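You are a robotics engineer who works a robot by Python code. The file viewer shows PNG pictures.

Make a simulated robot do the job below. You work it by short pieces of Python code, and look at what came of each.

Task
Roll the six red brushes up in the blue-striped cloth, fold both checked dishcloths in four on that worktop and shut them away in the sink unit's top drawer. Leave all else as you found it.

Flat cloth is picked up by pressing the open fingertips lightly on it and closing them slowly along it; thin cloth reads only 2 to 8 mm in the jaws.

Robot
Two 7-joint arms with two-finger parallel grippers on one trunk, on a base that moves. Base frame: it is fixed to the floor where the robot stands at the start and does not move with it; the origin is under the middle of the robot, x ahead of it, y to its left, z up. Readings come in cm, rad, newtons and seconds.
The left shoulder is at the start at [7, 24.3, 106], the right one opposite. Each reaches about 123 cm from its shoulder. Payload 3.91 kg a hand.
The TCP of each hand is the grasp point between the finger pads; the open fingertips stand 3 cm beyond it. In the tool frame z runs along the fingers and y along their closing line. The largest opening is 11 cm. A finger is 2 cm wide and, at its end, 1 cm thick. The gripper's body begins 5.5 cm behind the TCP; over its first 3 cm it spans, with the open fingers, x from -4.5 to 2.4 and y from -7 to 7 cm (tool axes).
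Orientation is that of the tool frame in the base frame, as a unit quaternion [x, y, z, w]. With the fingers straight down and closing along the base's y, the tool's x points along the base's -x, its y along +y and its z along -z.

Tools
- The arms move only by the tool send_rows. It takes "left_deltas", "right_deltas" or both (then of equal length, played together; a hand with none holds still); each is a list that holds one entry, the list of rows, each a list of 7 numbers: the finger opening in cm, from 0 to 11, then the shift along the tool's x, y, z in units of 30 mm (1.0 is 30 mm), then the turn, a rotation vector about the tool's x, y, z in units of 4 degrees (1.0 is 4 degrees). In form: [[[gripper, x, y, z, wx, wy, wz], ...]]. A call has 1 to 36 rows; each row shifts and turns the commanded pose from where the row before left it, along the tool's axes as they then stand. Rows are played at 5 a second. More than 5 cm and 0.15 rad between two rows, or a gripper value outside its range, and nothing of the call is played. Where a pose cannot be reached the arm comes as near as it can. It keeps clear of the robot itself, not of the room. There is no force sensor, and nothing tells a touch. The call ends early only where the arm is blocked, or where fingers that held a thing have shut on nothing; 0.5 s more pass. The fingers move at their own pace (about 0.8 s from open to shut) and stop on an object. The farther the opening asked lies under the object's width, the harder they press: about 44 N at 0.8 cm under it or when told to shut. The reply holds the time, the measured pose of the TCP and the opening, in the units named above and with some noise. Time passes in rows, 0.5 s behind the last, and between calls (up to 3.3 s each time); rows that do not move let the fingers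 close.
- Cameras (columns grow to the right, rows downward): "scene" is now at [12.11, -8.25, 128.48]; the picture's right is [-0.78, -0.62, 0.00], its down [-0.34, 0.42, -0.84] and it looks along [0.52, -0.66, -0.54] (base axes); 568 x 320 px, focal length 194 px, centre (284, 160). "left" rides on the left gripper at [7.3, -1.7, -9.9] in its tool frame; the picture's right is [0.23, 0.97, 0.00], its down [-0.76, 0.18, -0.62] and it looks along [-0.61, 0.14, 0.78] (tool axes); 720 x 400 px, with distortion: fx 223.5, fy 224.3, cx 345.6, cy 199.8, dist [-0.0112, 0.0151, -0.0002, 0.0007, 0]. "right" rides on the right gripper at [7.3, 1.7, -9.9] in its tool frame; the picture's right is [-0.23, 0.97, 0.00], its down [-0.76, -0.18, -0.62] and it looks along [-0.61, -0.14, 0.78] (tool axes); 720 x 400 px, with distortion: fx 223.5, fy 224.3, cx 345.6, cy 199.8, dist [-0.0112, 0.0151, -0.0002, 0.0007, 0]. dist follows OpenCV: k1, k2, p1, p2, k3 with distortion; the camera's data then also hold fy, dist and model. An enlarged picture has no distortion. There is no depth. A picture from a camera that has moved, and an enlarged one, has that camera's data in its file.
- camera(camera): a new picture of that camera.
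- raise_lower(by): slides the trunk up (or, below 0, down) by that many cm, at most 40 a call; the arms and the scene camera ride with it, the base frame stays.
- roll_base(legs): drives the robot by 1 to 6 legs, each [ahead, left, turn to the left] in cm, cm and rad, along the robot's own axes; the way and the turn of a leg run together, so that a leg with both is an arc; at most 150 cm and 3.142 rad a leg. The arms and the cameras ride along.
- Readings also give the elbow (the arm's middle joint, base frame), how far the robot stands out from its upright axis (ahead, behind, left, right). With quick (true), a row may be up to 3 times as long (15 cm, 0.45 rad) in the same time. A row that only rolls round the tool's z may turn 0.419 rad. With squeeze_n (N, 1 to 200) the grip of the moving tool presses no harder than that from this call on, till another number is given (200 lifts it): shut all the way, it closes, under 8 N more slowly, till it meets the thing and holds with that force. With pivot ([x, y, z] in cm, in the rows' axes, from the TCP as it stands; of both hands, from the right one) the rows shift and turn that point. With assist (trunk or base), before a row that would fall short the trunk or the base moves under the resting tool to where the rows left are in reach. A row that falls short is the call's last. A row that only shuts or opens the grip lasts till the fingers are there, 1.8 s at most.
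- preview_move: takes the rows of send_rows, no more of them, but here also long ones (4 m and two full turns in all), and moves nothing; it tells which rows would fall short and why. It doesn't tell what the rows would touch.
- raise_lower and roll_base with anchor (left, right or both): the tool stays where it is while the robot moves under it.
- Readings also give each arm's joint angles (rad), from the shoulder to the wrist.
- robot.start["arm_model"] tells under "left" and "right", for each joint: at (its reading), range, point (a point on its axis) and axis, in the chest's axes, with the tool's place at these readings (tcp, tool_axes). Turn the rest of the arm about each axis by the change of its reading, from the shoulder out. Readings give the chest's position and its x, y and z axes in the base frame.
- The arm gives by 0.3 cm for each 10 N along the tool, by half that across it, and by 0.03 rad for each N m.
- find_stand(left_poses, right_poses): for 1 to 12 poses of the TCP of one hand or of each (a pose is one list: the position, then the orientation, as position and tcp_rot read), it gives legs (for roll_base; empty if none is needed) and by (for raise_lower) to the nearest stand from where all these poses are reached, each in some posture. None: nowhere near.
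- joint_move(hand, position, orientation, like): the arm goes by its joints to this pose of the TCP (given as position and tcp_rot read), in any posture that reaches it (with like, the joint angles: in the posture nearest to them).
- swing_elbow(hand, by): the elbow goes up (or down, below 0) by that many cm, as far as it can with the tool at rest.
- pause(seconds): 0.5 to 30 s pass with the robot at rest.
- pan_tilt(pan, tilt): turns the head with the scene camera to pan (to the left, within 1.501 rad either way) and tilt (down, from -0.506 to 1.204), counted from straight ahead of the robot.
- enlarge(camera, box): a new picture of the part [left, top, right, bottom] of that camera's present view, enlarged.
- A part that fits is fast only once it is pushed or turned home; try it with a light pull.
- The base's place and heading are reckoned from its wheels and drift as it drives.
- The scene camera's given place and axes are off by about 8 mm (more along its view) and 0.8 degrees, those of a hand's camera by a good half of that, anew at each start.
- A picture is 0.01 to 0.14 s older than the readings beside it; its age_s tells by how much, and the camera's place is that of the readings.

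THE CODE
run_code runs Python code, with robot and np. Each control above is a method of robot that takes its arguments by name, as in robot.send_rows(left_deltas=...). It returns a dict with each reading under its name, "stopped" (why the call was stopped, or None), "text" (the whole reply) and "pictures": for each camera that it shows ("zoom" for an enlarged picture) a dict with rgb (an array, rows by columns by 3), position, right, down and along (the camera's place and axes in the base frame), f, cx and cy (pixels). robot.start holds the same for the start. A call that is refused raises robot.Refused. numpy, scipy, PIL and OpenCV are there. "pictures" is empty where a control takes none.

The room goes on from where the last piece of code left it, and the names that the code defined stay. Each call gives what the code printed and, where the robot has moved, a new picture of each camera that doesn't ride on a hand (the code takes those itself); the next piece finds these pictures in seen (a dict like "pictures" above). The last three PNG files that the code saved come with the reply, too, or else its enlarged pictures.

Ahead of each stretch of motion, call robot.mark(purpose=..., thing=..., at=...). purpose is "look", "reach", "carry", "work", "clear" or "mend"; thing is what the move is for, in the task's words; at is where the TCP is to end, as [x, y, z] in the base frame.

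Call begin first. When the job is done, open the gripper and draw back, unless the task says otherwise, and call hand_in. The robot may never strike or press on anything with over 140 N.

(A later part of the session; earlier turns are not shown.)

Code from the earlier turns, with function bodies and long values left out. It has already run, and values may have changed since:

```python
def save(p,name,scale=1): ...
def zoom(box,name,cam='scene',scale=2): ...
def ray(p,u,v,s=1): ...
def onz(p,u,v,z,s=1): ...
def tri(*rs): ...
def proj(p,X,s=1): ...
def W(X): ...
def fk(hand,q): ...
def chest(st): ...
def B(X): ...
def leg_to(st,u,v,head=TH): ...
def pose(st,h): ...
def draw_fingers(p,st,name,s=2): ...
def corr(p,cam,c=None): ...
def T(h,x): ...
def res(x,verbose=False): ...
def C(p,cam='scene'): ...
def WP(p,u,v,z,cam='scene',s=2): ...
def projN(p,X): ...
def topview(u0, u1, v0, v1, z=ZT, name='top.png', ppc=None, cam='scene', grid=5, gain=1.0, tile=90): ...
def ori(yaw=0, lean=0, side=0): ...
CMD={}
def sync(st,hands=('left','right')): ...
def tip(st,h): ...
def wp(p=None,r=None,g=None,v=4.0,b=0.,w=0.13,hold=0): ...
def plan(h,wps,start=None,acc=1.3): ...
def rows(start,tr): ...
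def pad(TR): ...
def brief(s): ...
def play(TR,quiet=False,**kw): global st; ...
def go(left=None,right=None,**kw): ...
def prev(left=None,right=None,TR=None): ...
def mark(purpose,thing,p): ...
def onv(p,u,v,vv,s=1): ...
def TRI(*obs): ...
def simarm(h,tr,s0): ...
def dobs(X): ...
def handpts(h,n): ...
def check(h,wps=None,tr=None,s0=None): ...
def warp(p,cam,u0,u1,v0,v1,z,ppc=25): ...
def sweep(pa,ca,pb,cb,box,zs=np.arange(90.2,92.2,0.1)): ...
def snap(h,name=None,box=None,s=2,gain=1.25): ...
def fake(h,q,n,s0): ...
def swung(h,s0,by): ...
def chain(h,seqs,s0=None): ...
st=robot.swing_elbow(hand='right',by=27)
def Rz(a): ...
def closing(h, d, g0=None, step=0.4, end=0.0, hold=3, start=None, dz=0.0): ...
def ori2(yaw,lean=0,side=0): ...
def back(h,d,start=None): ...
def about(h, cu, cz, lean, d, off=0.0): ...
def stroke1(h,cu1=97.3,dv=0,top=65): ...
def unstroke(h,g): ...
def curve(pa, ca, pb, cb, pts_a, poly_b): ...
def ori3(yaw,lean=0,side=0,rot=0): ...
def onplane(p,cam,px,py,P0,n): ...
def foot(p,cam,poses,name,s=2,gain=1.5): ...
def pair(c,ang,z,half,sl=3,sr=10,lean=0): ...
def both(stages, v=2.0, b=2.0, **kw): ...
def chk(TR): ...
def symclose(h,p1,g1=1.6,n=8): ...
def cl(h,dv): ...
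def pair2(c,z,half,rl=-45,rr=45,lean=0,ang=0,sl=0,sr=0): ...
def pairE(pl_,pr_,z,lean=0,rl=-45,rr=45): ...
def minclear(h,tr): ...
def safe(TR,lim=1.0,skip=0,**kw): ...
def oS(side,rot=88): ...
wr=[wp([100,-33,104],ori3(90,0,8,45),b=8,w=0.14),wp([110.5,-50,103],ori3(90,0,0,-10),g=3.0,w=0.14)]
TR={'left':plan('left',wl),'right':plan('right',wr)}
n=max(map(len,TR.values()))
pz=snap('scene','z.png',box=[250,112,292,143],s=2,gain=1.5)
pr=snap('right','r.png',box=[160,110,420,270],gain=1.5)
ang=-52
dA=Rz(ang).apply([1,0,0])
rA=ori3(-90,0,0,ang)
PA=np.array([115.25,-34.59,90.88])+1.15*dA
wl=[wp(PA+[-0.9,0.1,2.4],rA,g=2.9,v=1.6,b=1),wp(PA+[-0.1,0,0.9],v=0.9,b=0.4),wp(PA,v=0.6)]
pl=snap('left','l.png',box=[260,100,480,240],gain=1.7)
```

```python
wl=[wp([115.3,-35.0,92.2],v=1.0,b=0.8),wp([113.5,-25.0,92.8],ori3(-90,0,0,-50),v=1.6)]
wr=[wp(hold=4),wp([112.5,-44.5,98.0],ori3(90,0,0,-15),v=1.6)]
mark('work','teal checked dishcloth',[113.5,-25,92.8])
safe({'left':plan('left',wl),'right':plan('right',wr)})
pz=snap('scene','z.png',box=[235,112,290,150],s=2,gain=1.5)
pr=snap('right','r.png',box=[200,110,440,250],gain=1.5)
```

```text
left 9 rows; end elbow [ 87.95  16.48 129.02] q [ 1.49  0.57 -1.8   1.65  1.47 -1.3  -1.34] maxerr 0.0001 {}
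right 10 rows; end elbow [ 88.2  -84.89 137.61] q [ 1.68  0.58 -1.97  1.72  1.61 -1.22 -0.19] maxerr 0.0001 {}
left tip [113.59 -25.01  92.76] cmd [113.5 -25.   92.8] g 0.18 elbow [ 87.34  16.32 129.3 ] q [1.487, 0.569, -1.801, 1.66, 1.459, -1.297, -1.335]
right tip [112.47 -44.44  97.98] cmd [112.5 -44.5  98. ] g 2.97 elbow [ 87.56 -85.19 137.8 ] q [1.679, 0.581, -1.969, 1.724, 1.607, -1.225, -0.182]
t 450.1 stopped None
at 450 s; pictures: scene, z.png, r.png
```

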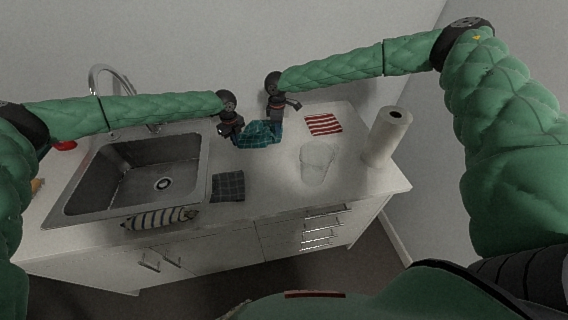

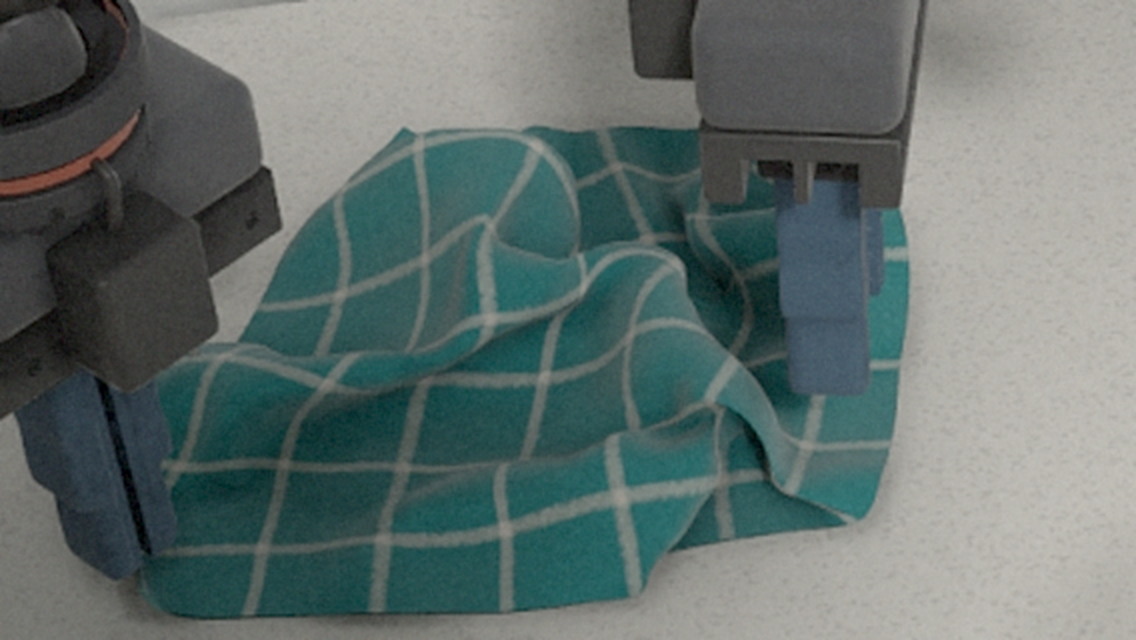

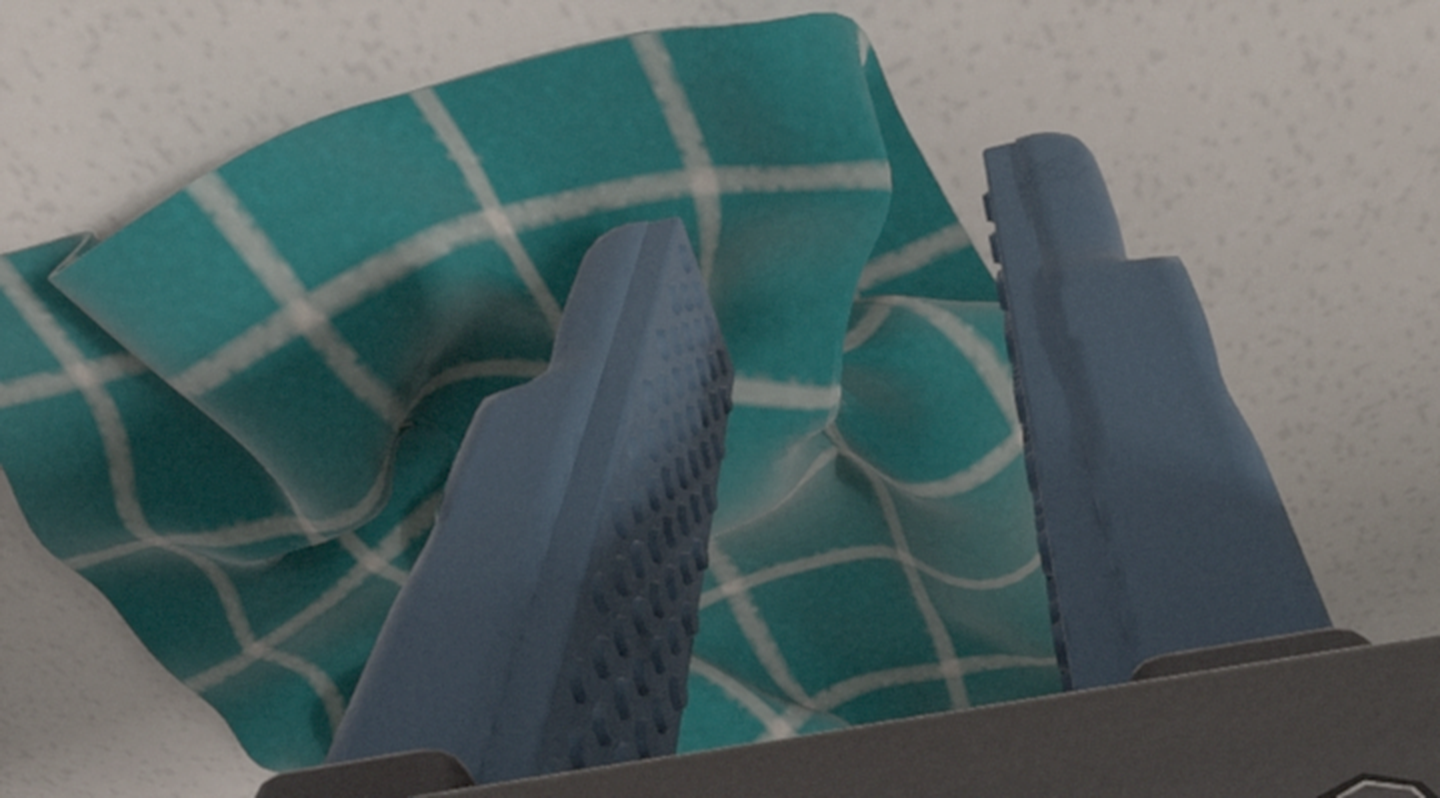

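```python
pz2=snap('scene','z.png',box=[243,113,273,133],s=2,gain=1.5)
pl=snap('left','l.png',gain=1.6)
pr=snap('right','r.png',gain=1.5)
print(np.round(WP(pz,405,128,91.2),1),np.round(WP(pz,405,128,92.2),1))
```

```text
[132.4 -33.7  91.2] [131.  -33.8  92.2]
at 450 s; pictures: z.png, l.png, r.png
```

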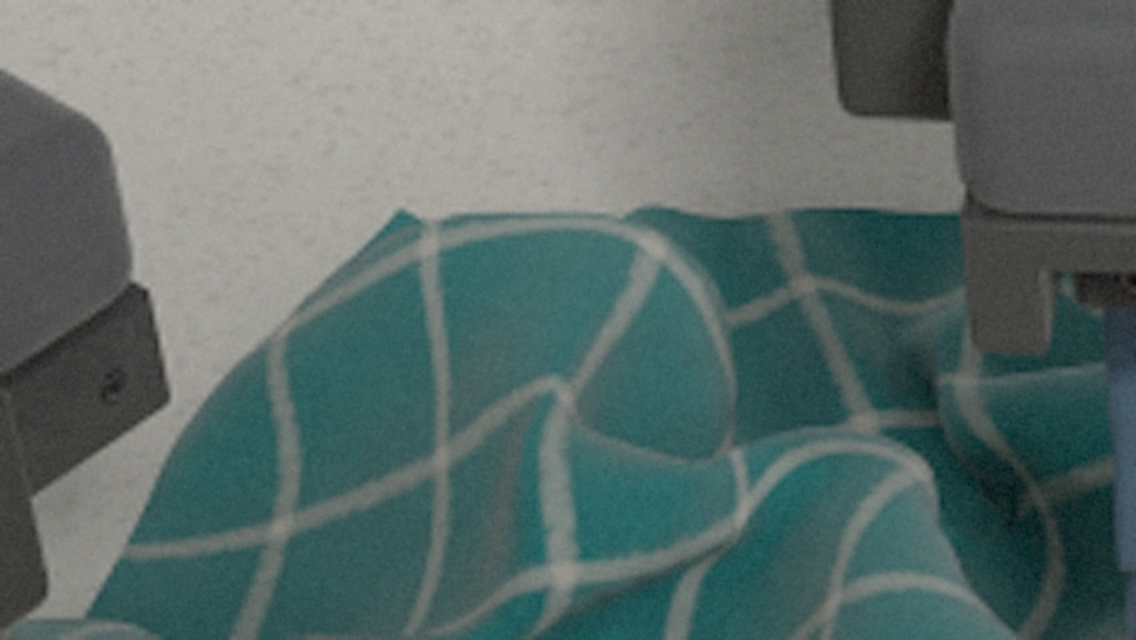

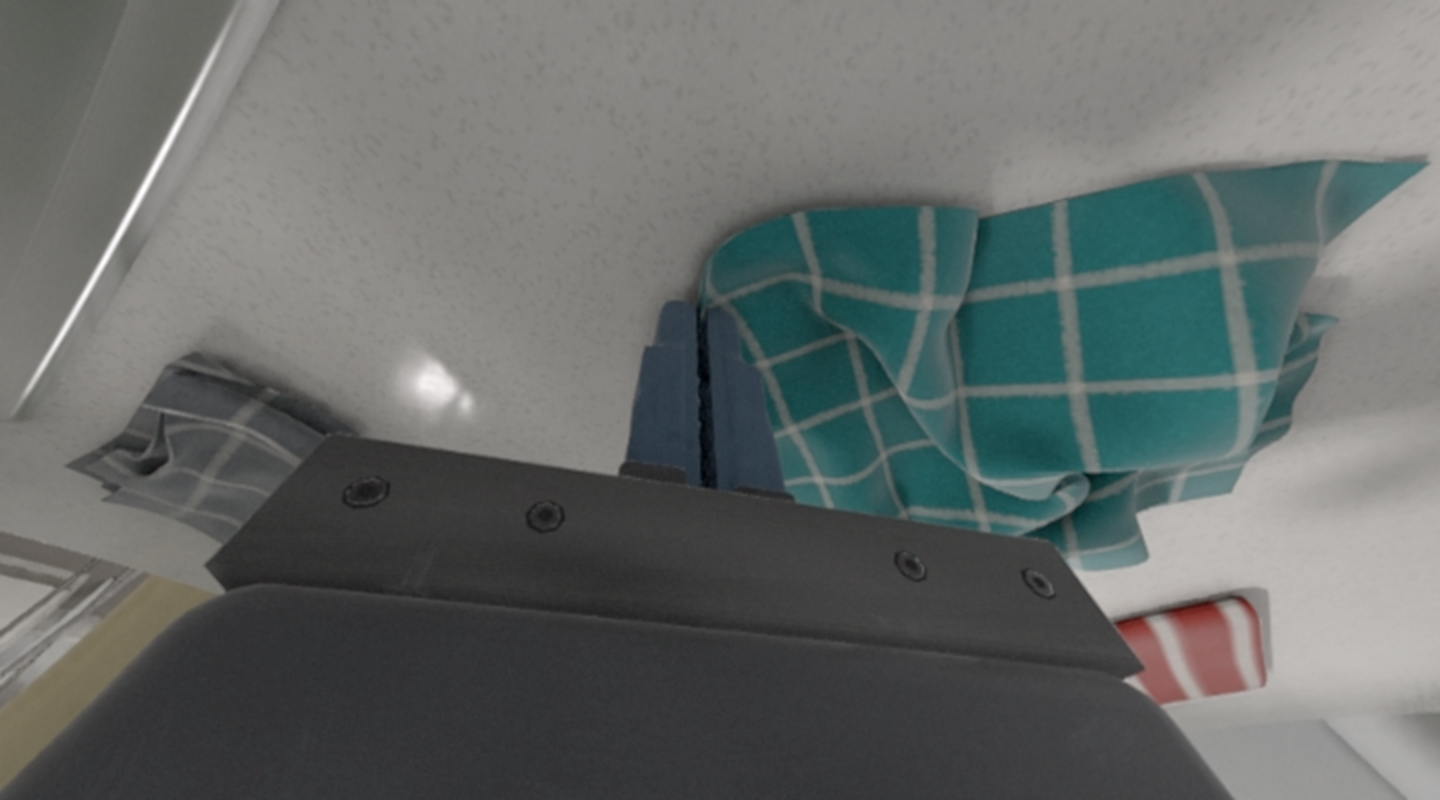

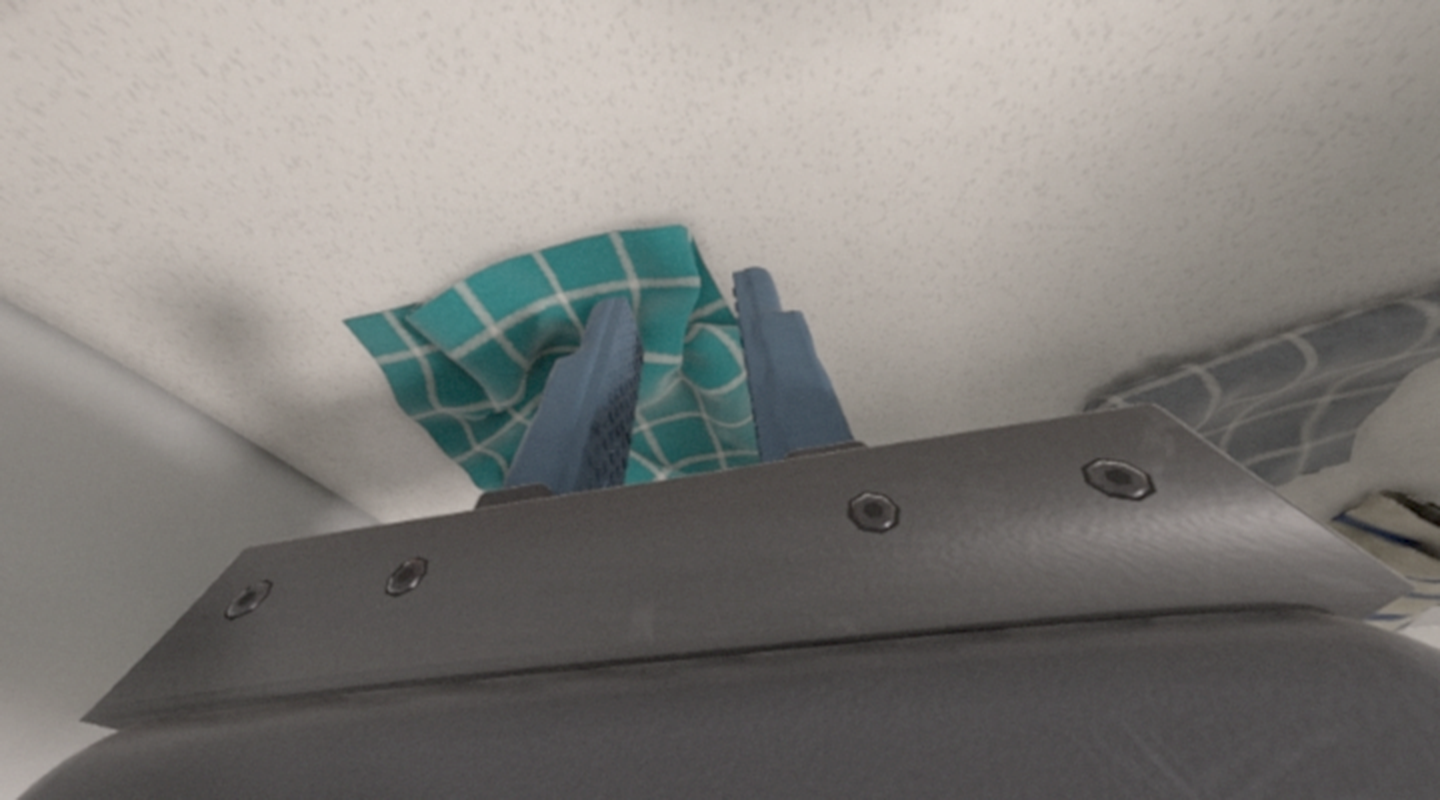

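```python
pl1=snap('left','l.png',box=[590,50,720,150],gain=1.6)
D_,e=TRI(('scene',pz2,402,208),('left',pl,1429,161)); print(D_,e)
print(TRI(('scene',pz2,429,240),('left',pl,1325,250)),TRI(('scene',pz2,278,335),('left',pl,1200,174)))
for px,py in ((1429,161),(1333,161),(1326,243),(1200,174)): print(np.round(WP(pl,px,py,91.3,'left'),1))
check('right',[wp([127,-35,98],ori3(90,0,0,45)),wp([130.3,-34.5,91])]);
print(robot.preview_move(right_deltas=[rows(CMD['right'],plan('right',[wp([127,-35,98],ori3(90,0,0,45)),wp([130.3,-34.5,91])]))])['text'][:300])
```

```text
[132.15 -33.74  91.35] [0.07, 0.07]
(array([129.53, -34.12,  92.55]), [0.12, 0.12]) (array([128.58, -31.26,  91.09]), [0.71, 0.71])
[132.1 -33.7  91.3]
[130.3 -32.2  91.3]
[130.5 -35.2  91.3]
[127.7 -30.4  91.3]
right 15 rows; end elbow [ 94.56 -66.3  129.17] q [ 1.5   0.22 -1.89  1.04  1.68 -1.25 -1.54] maxerr 0.0001 {'hand-wall': 4.7, 'arm-wall': 7.8}
every row is in reach
at 450 s; pictures: scene, l.png
```

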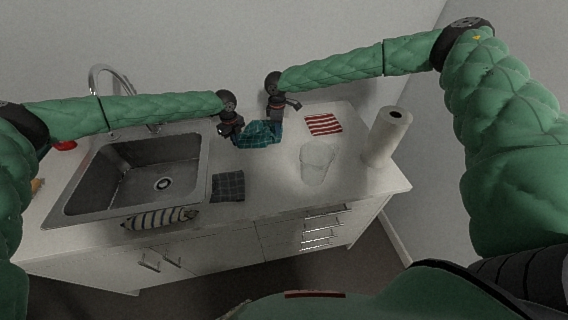

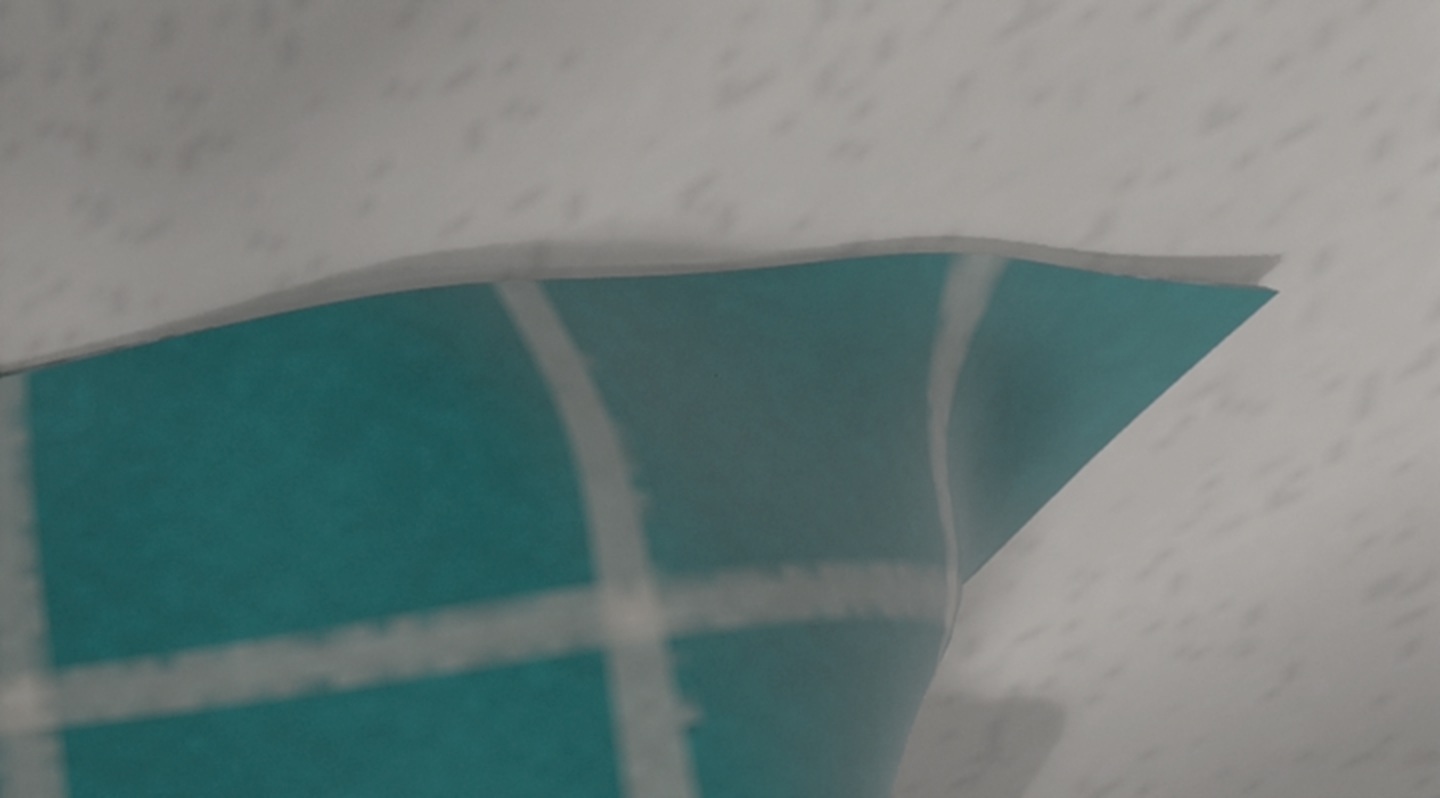

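```python
rD=ori3(90,0,0,10)
wr=[wp([122,-39,100.5],b=5,v=3),wp([130.2,-34.2,97.0],rD,v=3)]
mark('reach','teal checked dishcloth',[130.5,-34,91])
safe({'right':plan('right',wr)})
pr=snap('right','r.png',box=[250,110,450,230],gain=1.6)
pl1=snap('left','l.png',box=[590,50,720,150],gain=1.6)
```

```text
right 9 rows; end elbow [ 94.63 -67.21 132.8 ] q [ 1.57  0.24 -1.88  1.09  1.72 -1.29 -0.91] maxerr 0.0001 {'hand-wall': 6.2, 'arm-wall': 7.9}
left tip [113.57 -24.9   92.71] cmd [113.5 -25.   92.8] g 0.18 elbow [ 87.3   16.41 129.2 ] q [1.491, 0.571, -1.799, 1.663, 1.459, -1.299, -1.333]
right tip [130.14 -34.27  96.97] cmd [130.2 -34.2  97. ] g 2.97 elbow [ 93.82 -67.96 132.8 ] q [1.571, 0.244, -1.869, 1.1, 1.703, -1.3, -0.899]
t 452.9 stopped None
at 453 s; pictures: scene, r.png, l.png
```

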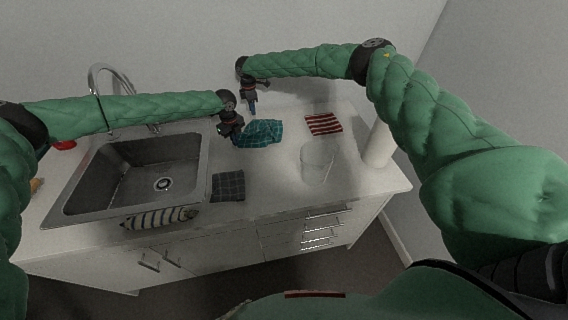

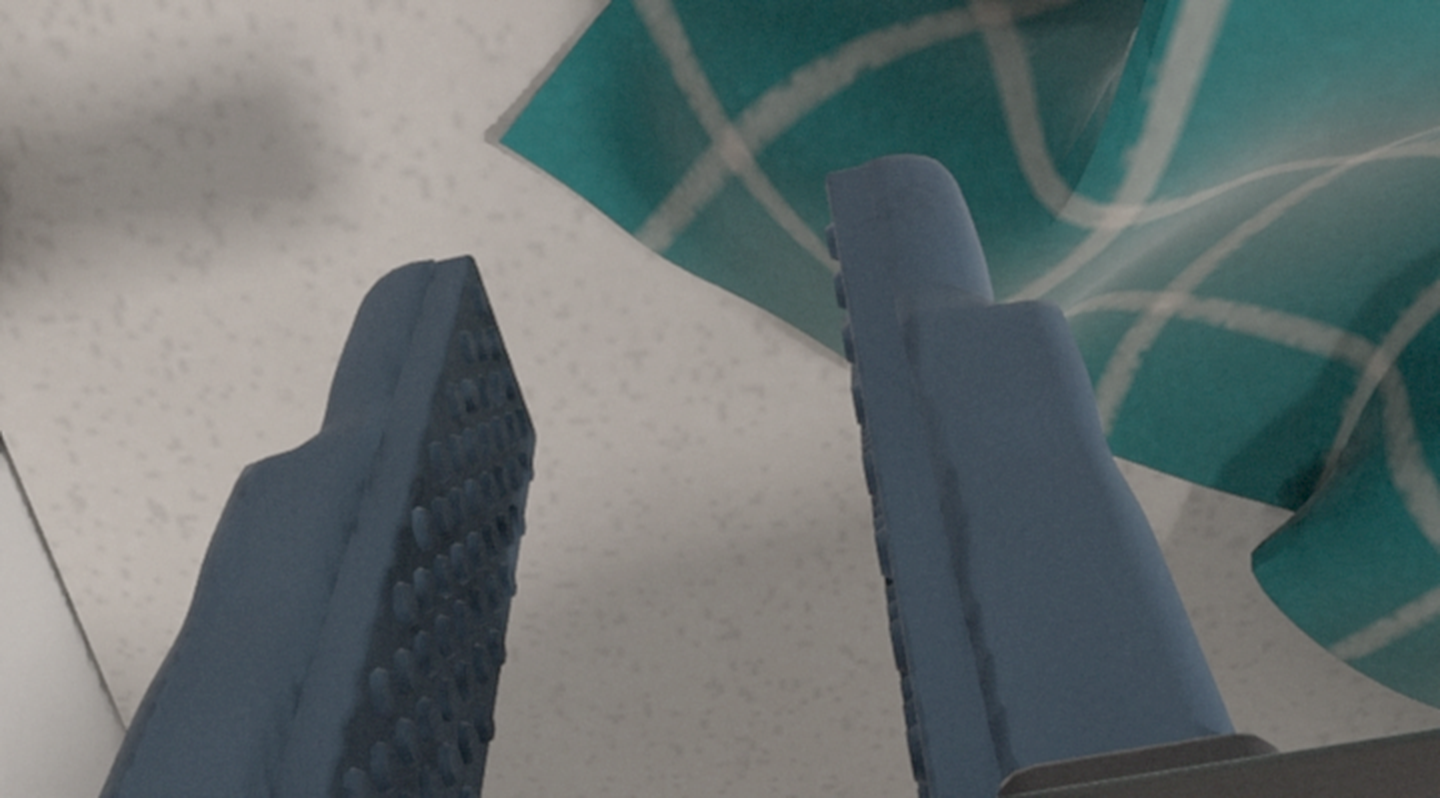

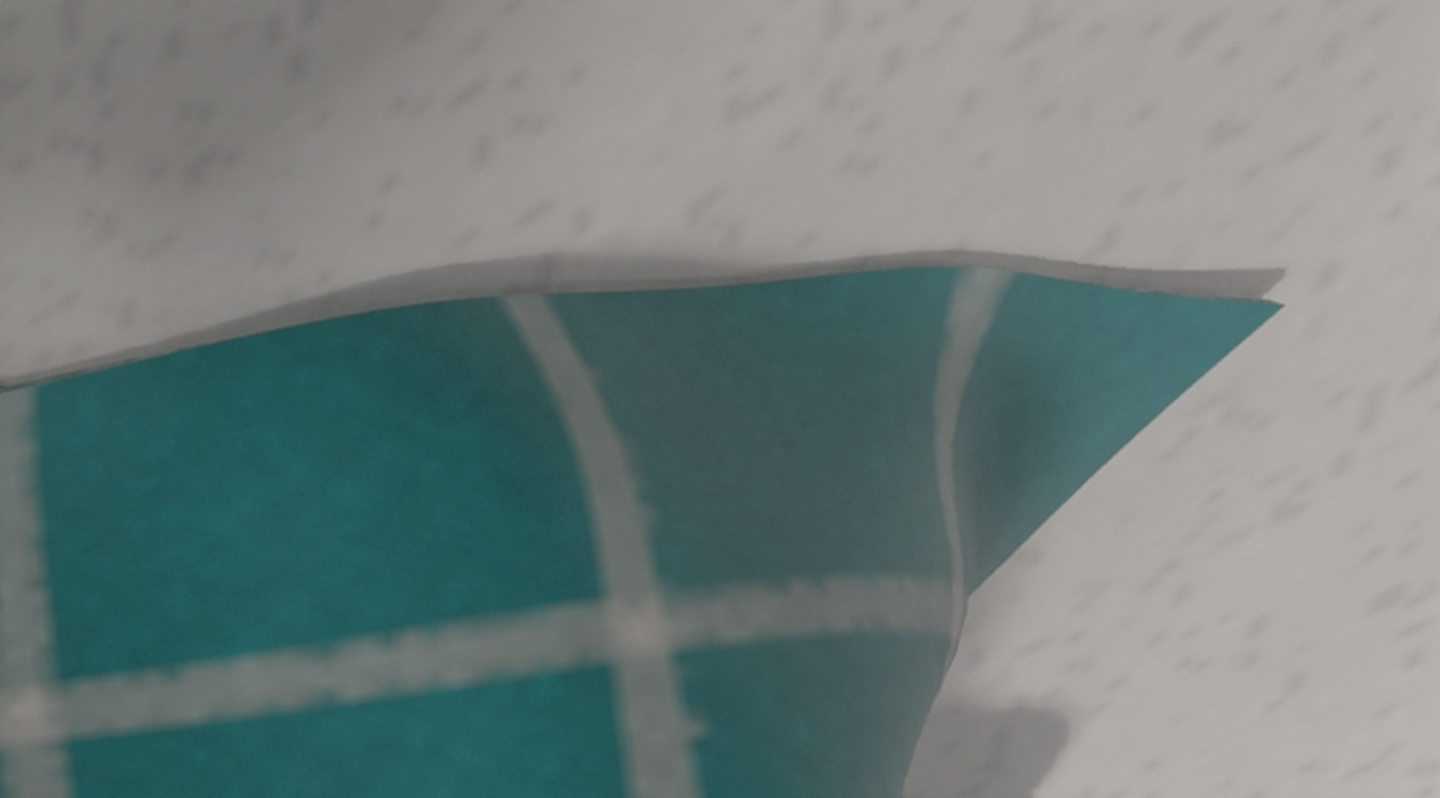

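```python
D_,e=TRI(('right',pr,500,143),('left',pl1,1283,305)); Dl,_=TRI(('right',pr,653,249),('left',pl1,985,268)); Dx,_=TRI(('right',pr,735,150),('left',pl1,952,605)); print(D_,e,Dl,Dx)
sync(st,['right'])
dD=Rz(10).apply([1,0,0]); PD=np.array([D_[0],D_[1],90.85])-2.0*dD
if safe({'right':plan('right',[wp(PD+[0,0,2.6],rD,g=3.0,v=1.6,b=0.8),wp(PD,v=0.9)])}):
    pr1=snap('right','r1.png',box=[250,100,450,220],gain=1.6)
    play({'right':closing('right',-dD*0.5,step=0.3)})
pr=snap('right','r.png',box=[250,100,450,220],gain=1.6)
```

```text
[132.26 -33.8   91.35] [0.11, 0.11] [130.53 -32.24  91.23] [129.43 -33.98  92.48]
right 6 rows; end elbow [ 94.71 -66.   129.06] q [ 1.51  0.22 -1.89  1.04  1.68 -1.25 -0.92] maxerr 0.0001 {'hand-wall': 6.1, 'arm-wall': 7.8}
left tip [113.5  -24.91  92.76] cmd [113.5 -25.   92.8] g 0.18 elbow [ 87.34  16.32 129.2 ] q [1.487, 0.571, -1.801, 1.662, 1.459, -1.297, -1.333]
right tip [130.38 -34.13  91.24] cmd [130.29 -34.15  90.85] g 2.97 elbow [ 93.88 -66.53 129.4 ] q [1.506, 0.216, -1.885, 1.04, 1.674, -1.248, -0.918]
t 454.5 stopped None
left tip [113.55 -24.92  92.72] cmd [113.5 -25.   92.8] g 0.18 elbow [ 87.34  16.32 129.2 ] q [1.487, 0.571, -1.801, 1.66, 1.459, -1.297, -1.333]
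right tip [129.75 -34.23  91.25] cmd [129.6  -34.27  90.85] g 0.2 elbow [ 93.88 -67.07 129.9 ] q [1.517, 0.227, -1.901, 1.072, 1.677, -1.236, -0.906]
t 457.4 stopped None
at 457 s; pictures: scene, r1.png, r.png
```

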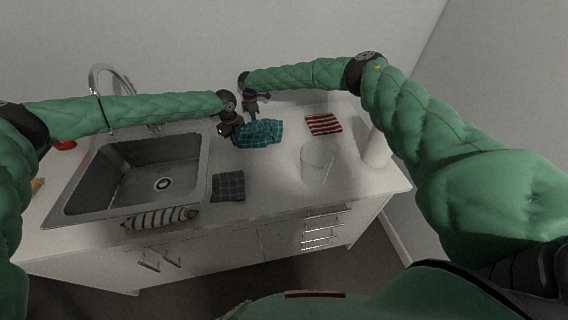

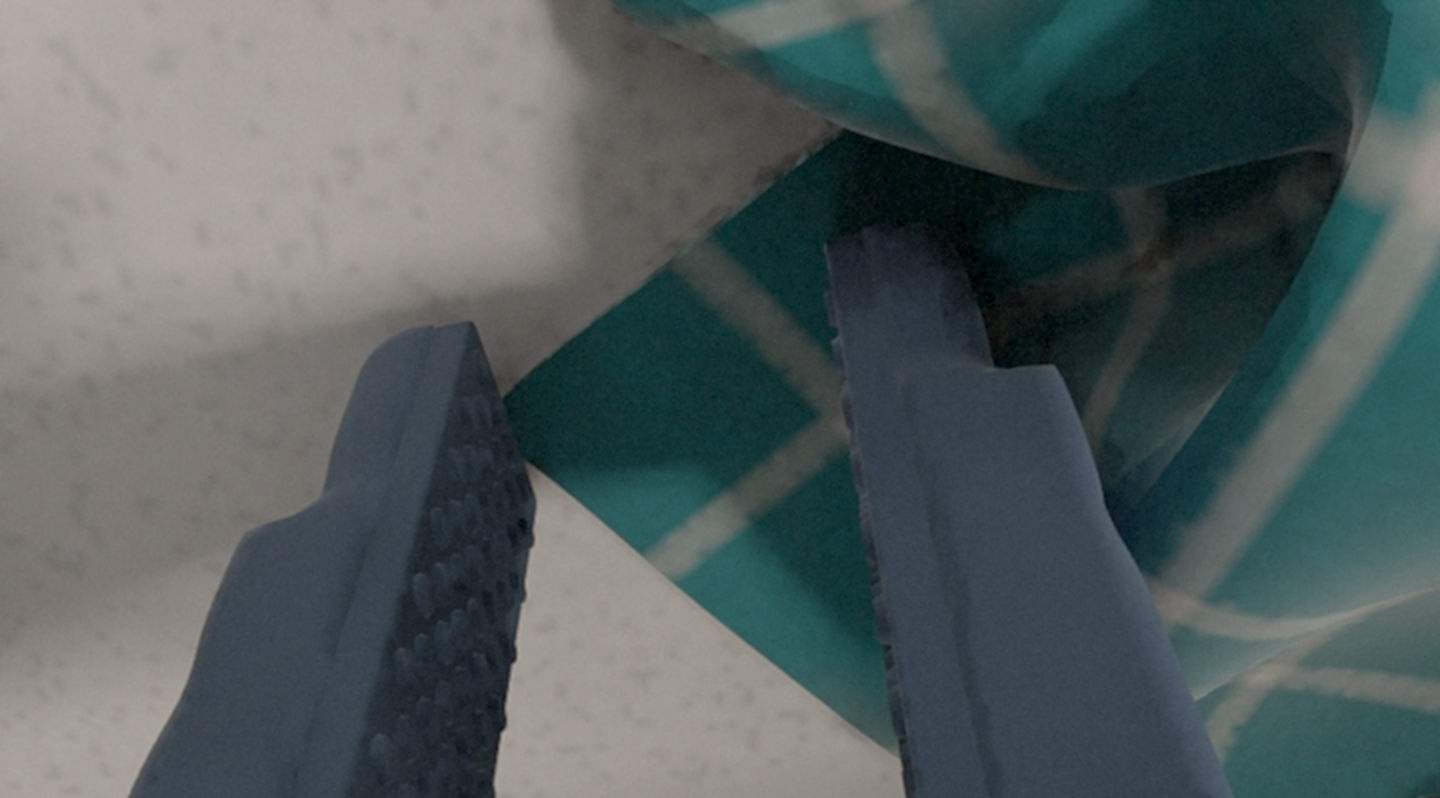

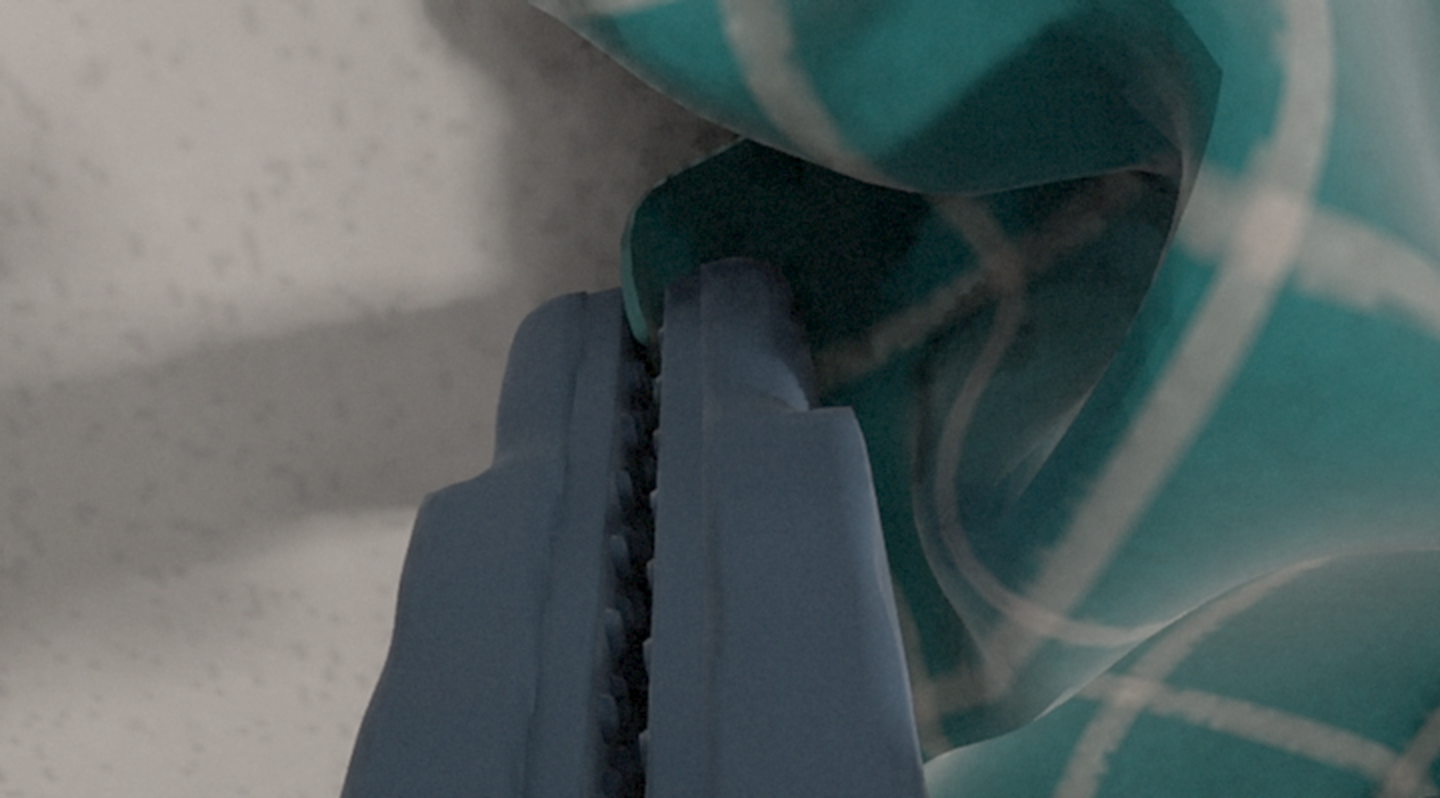

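```python
ct=-29.0
TR=both([((np.array([114.5,-24.6,95.5]),ori3(-90,0,0,-58)),(np.array([129.6,-34.6,94.5]),ori3(90,0,0,5))),
         ((np.array([119.0,-22.0,105]),ori3(-90,0,0,-92)),(np.array([128.0,-37.3,105]),ori3(90,0,0,-20))),
         pair2((124.5,ct),117,9.6,rl=-125,rr=-42,lean=12)],v=2.2,b=4)
mark('work','teal checked dishcloth',[124.5,ct,117])
safe(TR)
pz=snap('scene','z.png',box=[205,70,295,145],s=2,gain=1.5)
pr=snap('right','r.png',gain=1.5)
pl=snap('left','l.png',gain=1.6)
```

```text
left 15 rows; end elbow [ 86.69  18.84 140.36] q [ 1.73  0.61 -1.7   1.56  1.53 -1.41 -2.8 ] maxerr 0.0001 {}
right 15 rows; end elbow [ 89.96 -77.96 146.91] q [ 1.85  0.45 -1.88  1.51  1.65 -1.29  0.21] maxerr 0.0001 {'hand-wall': 6.8}
left tip [124.48 -19.41 116.98] cmd [124.5 -19.4 117. ] g 0.18 elbow [ 85.65  18.54 140.9 ] q [1.73, 0.62, -1.7, 1.574, 1.515, -1.401, -2.793]
right tip [124.5  -38.58 116.93] cmd [124.5 -38.6 117. ] g 0.22 elbow [ 89.09 -78.71 147.  ] q [1.855, 0.45, -1.887, 1.522, 1.642, -1.288, 0.22]
t 461.5 stopped None
at 463 s; pictures: scene, z.png, r.png, l.png
```

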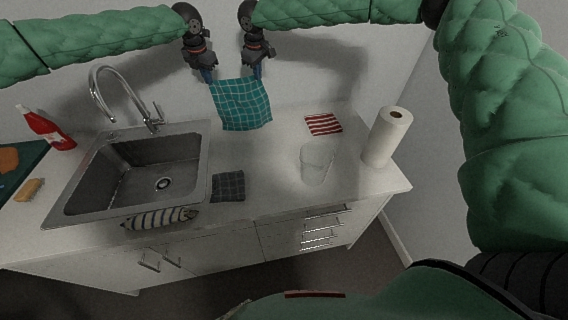

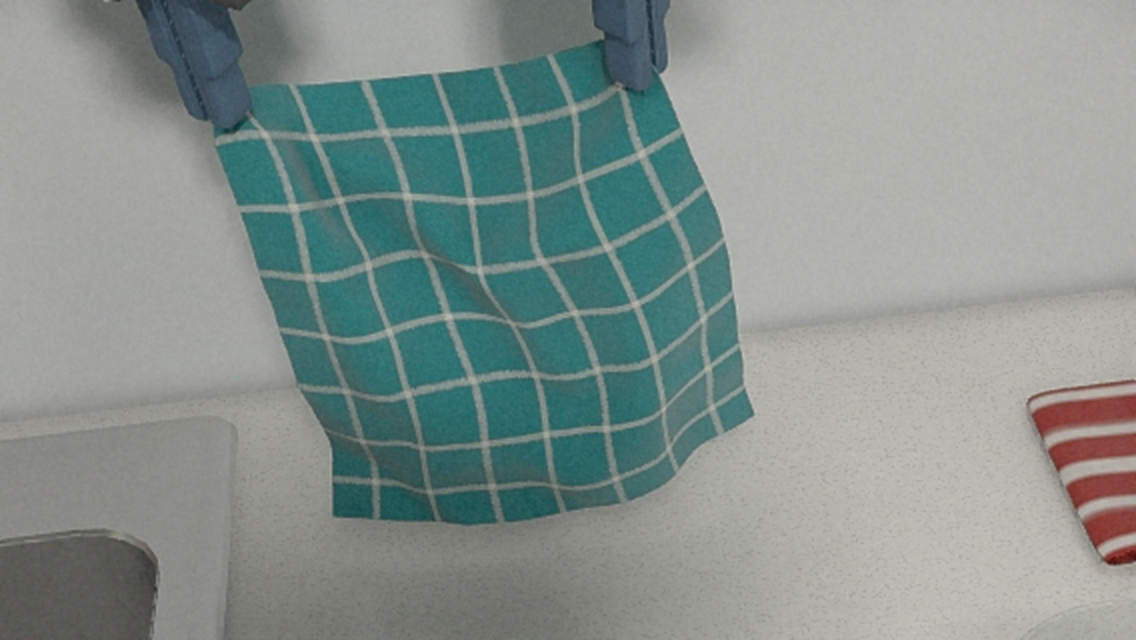

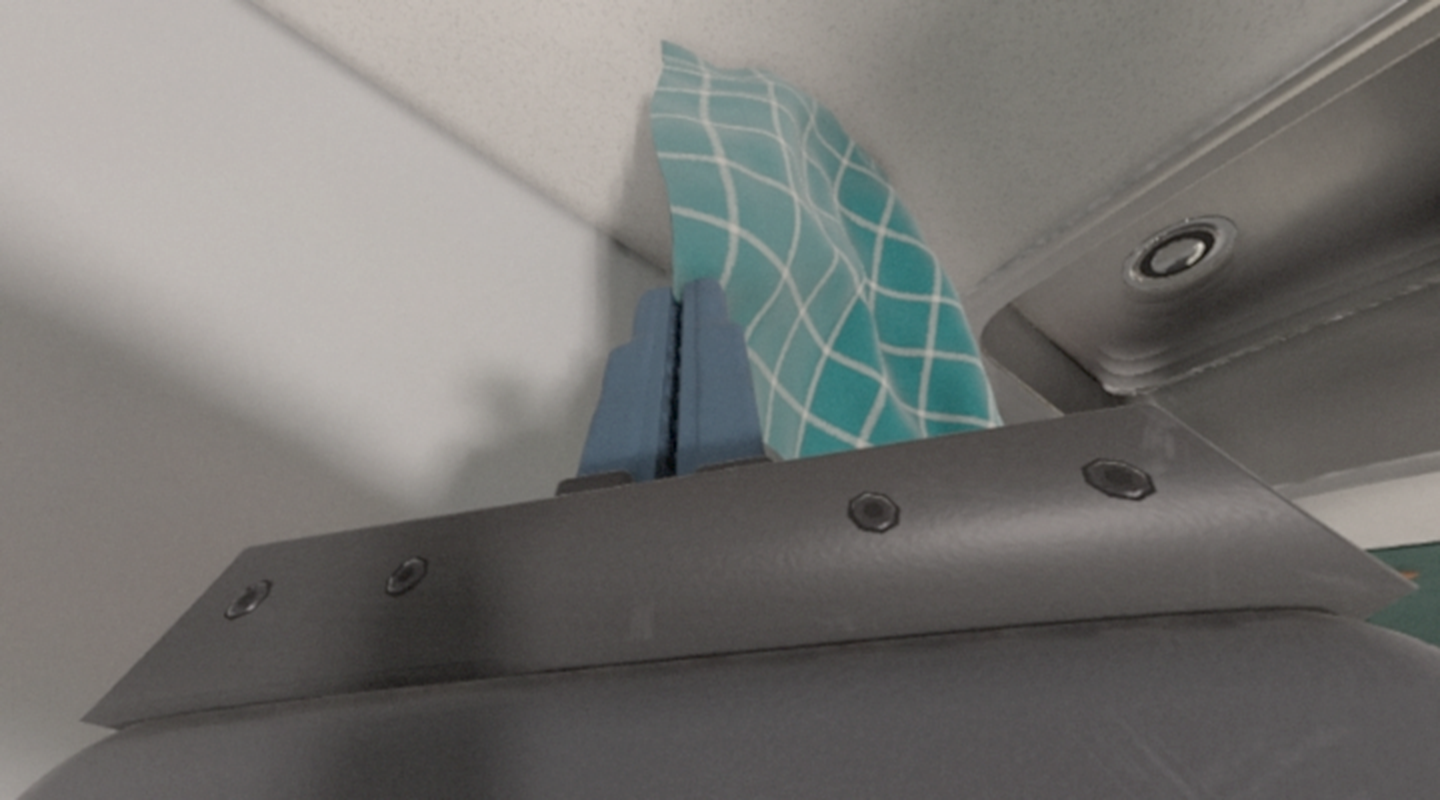

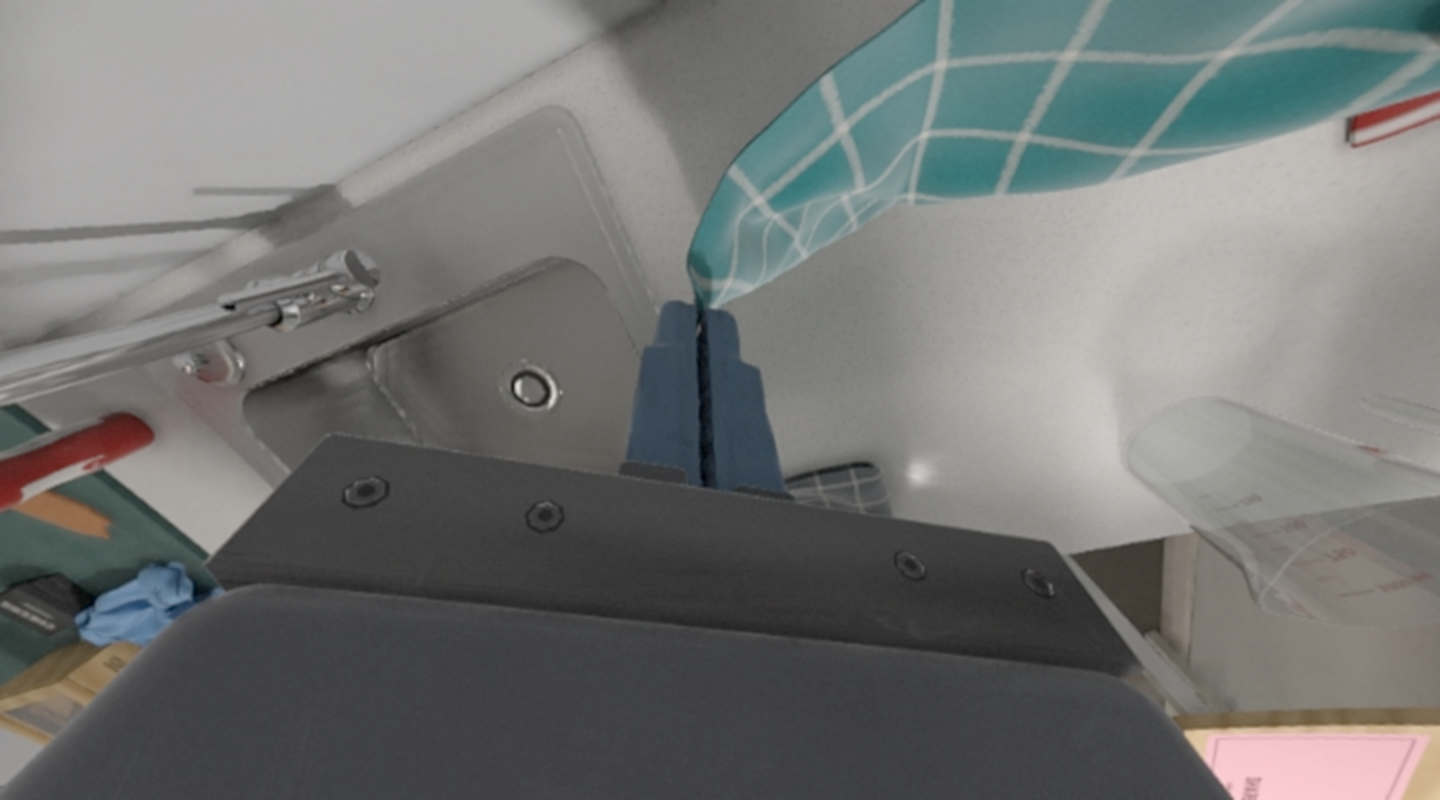

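```python
HT=10.5
TR=both([pair2((124.5,ct),115.0,HT,rl=-122,rr=-44,lean=16),pair2((121,ct),112.4,HT,rl=-122,rr=-44,lean=20),pair2((103.3,ct),99,HT,rl=-122,rr=-44,lean=22)],v=1.8,b=3)
mark('work','teal checked dishcloth',[103.3,ct,99])
safe(TR)
pz=snap('scene','z.png',box=[200,110,300,180],s=2,gain=1.5)
pr=snap('right','r.png',gain=1.5)
pl=snap('left','l.png',gain=1.6)
```

```text
left 17 rows; end elbow [ 79.85  28.19 132.31] q [ 1.57  0.83 -1.86  2.16  1.01 -1.27 -2.25] maxerr 0.0001 {}
right 17 rows; end elbow [ 88.2  -84.33 140.8 ] q [ 1.75  0.57 -2.06  2.1   1.08 -1.16  0.88] maxerr 0.0001 {'hand-jug': 2.5, 'hand-spout': 3.2}
left tip [103.3  -18.46  98.96] cmd [103.3 -18.5  99. ] g 0.18 elbow [ 79.06  27.61 132.6 ] q [1.564, 0.831, -1.859, 2.152, 0.998, -1.257, -2.248]
right tip [103.35 -39.5   98.84] cmd [103.3 -39.5  99. ] g 0.22 elbow [ 87.46 -84.69 140.6 ] q [1.751, 0.567, -2.07, 2.096, 1.068, -1.159, 0.887]
t 466.9 stopped None
at 467 s; pictures: scene, z.png, r.png, l.png
```

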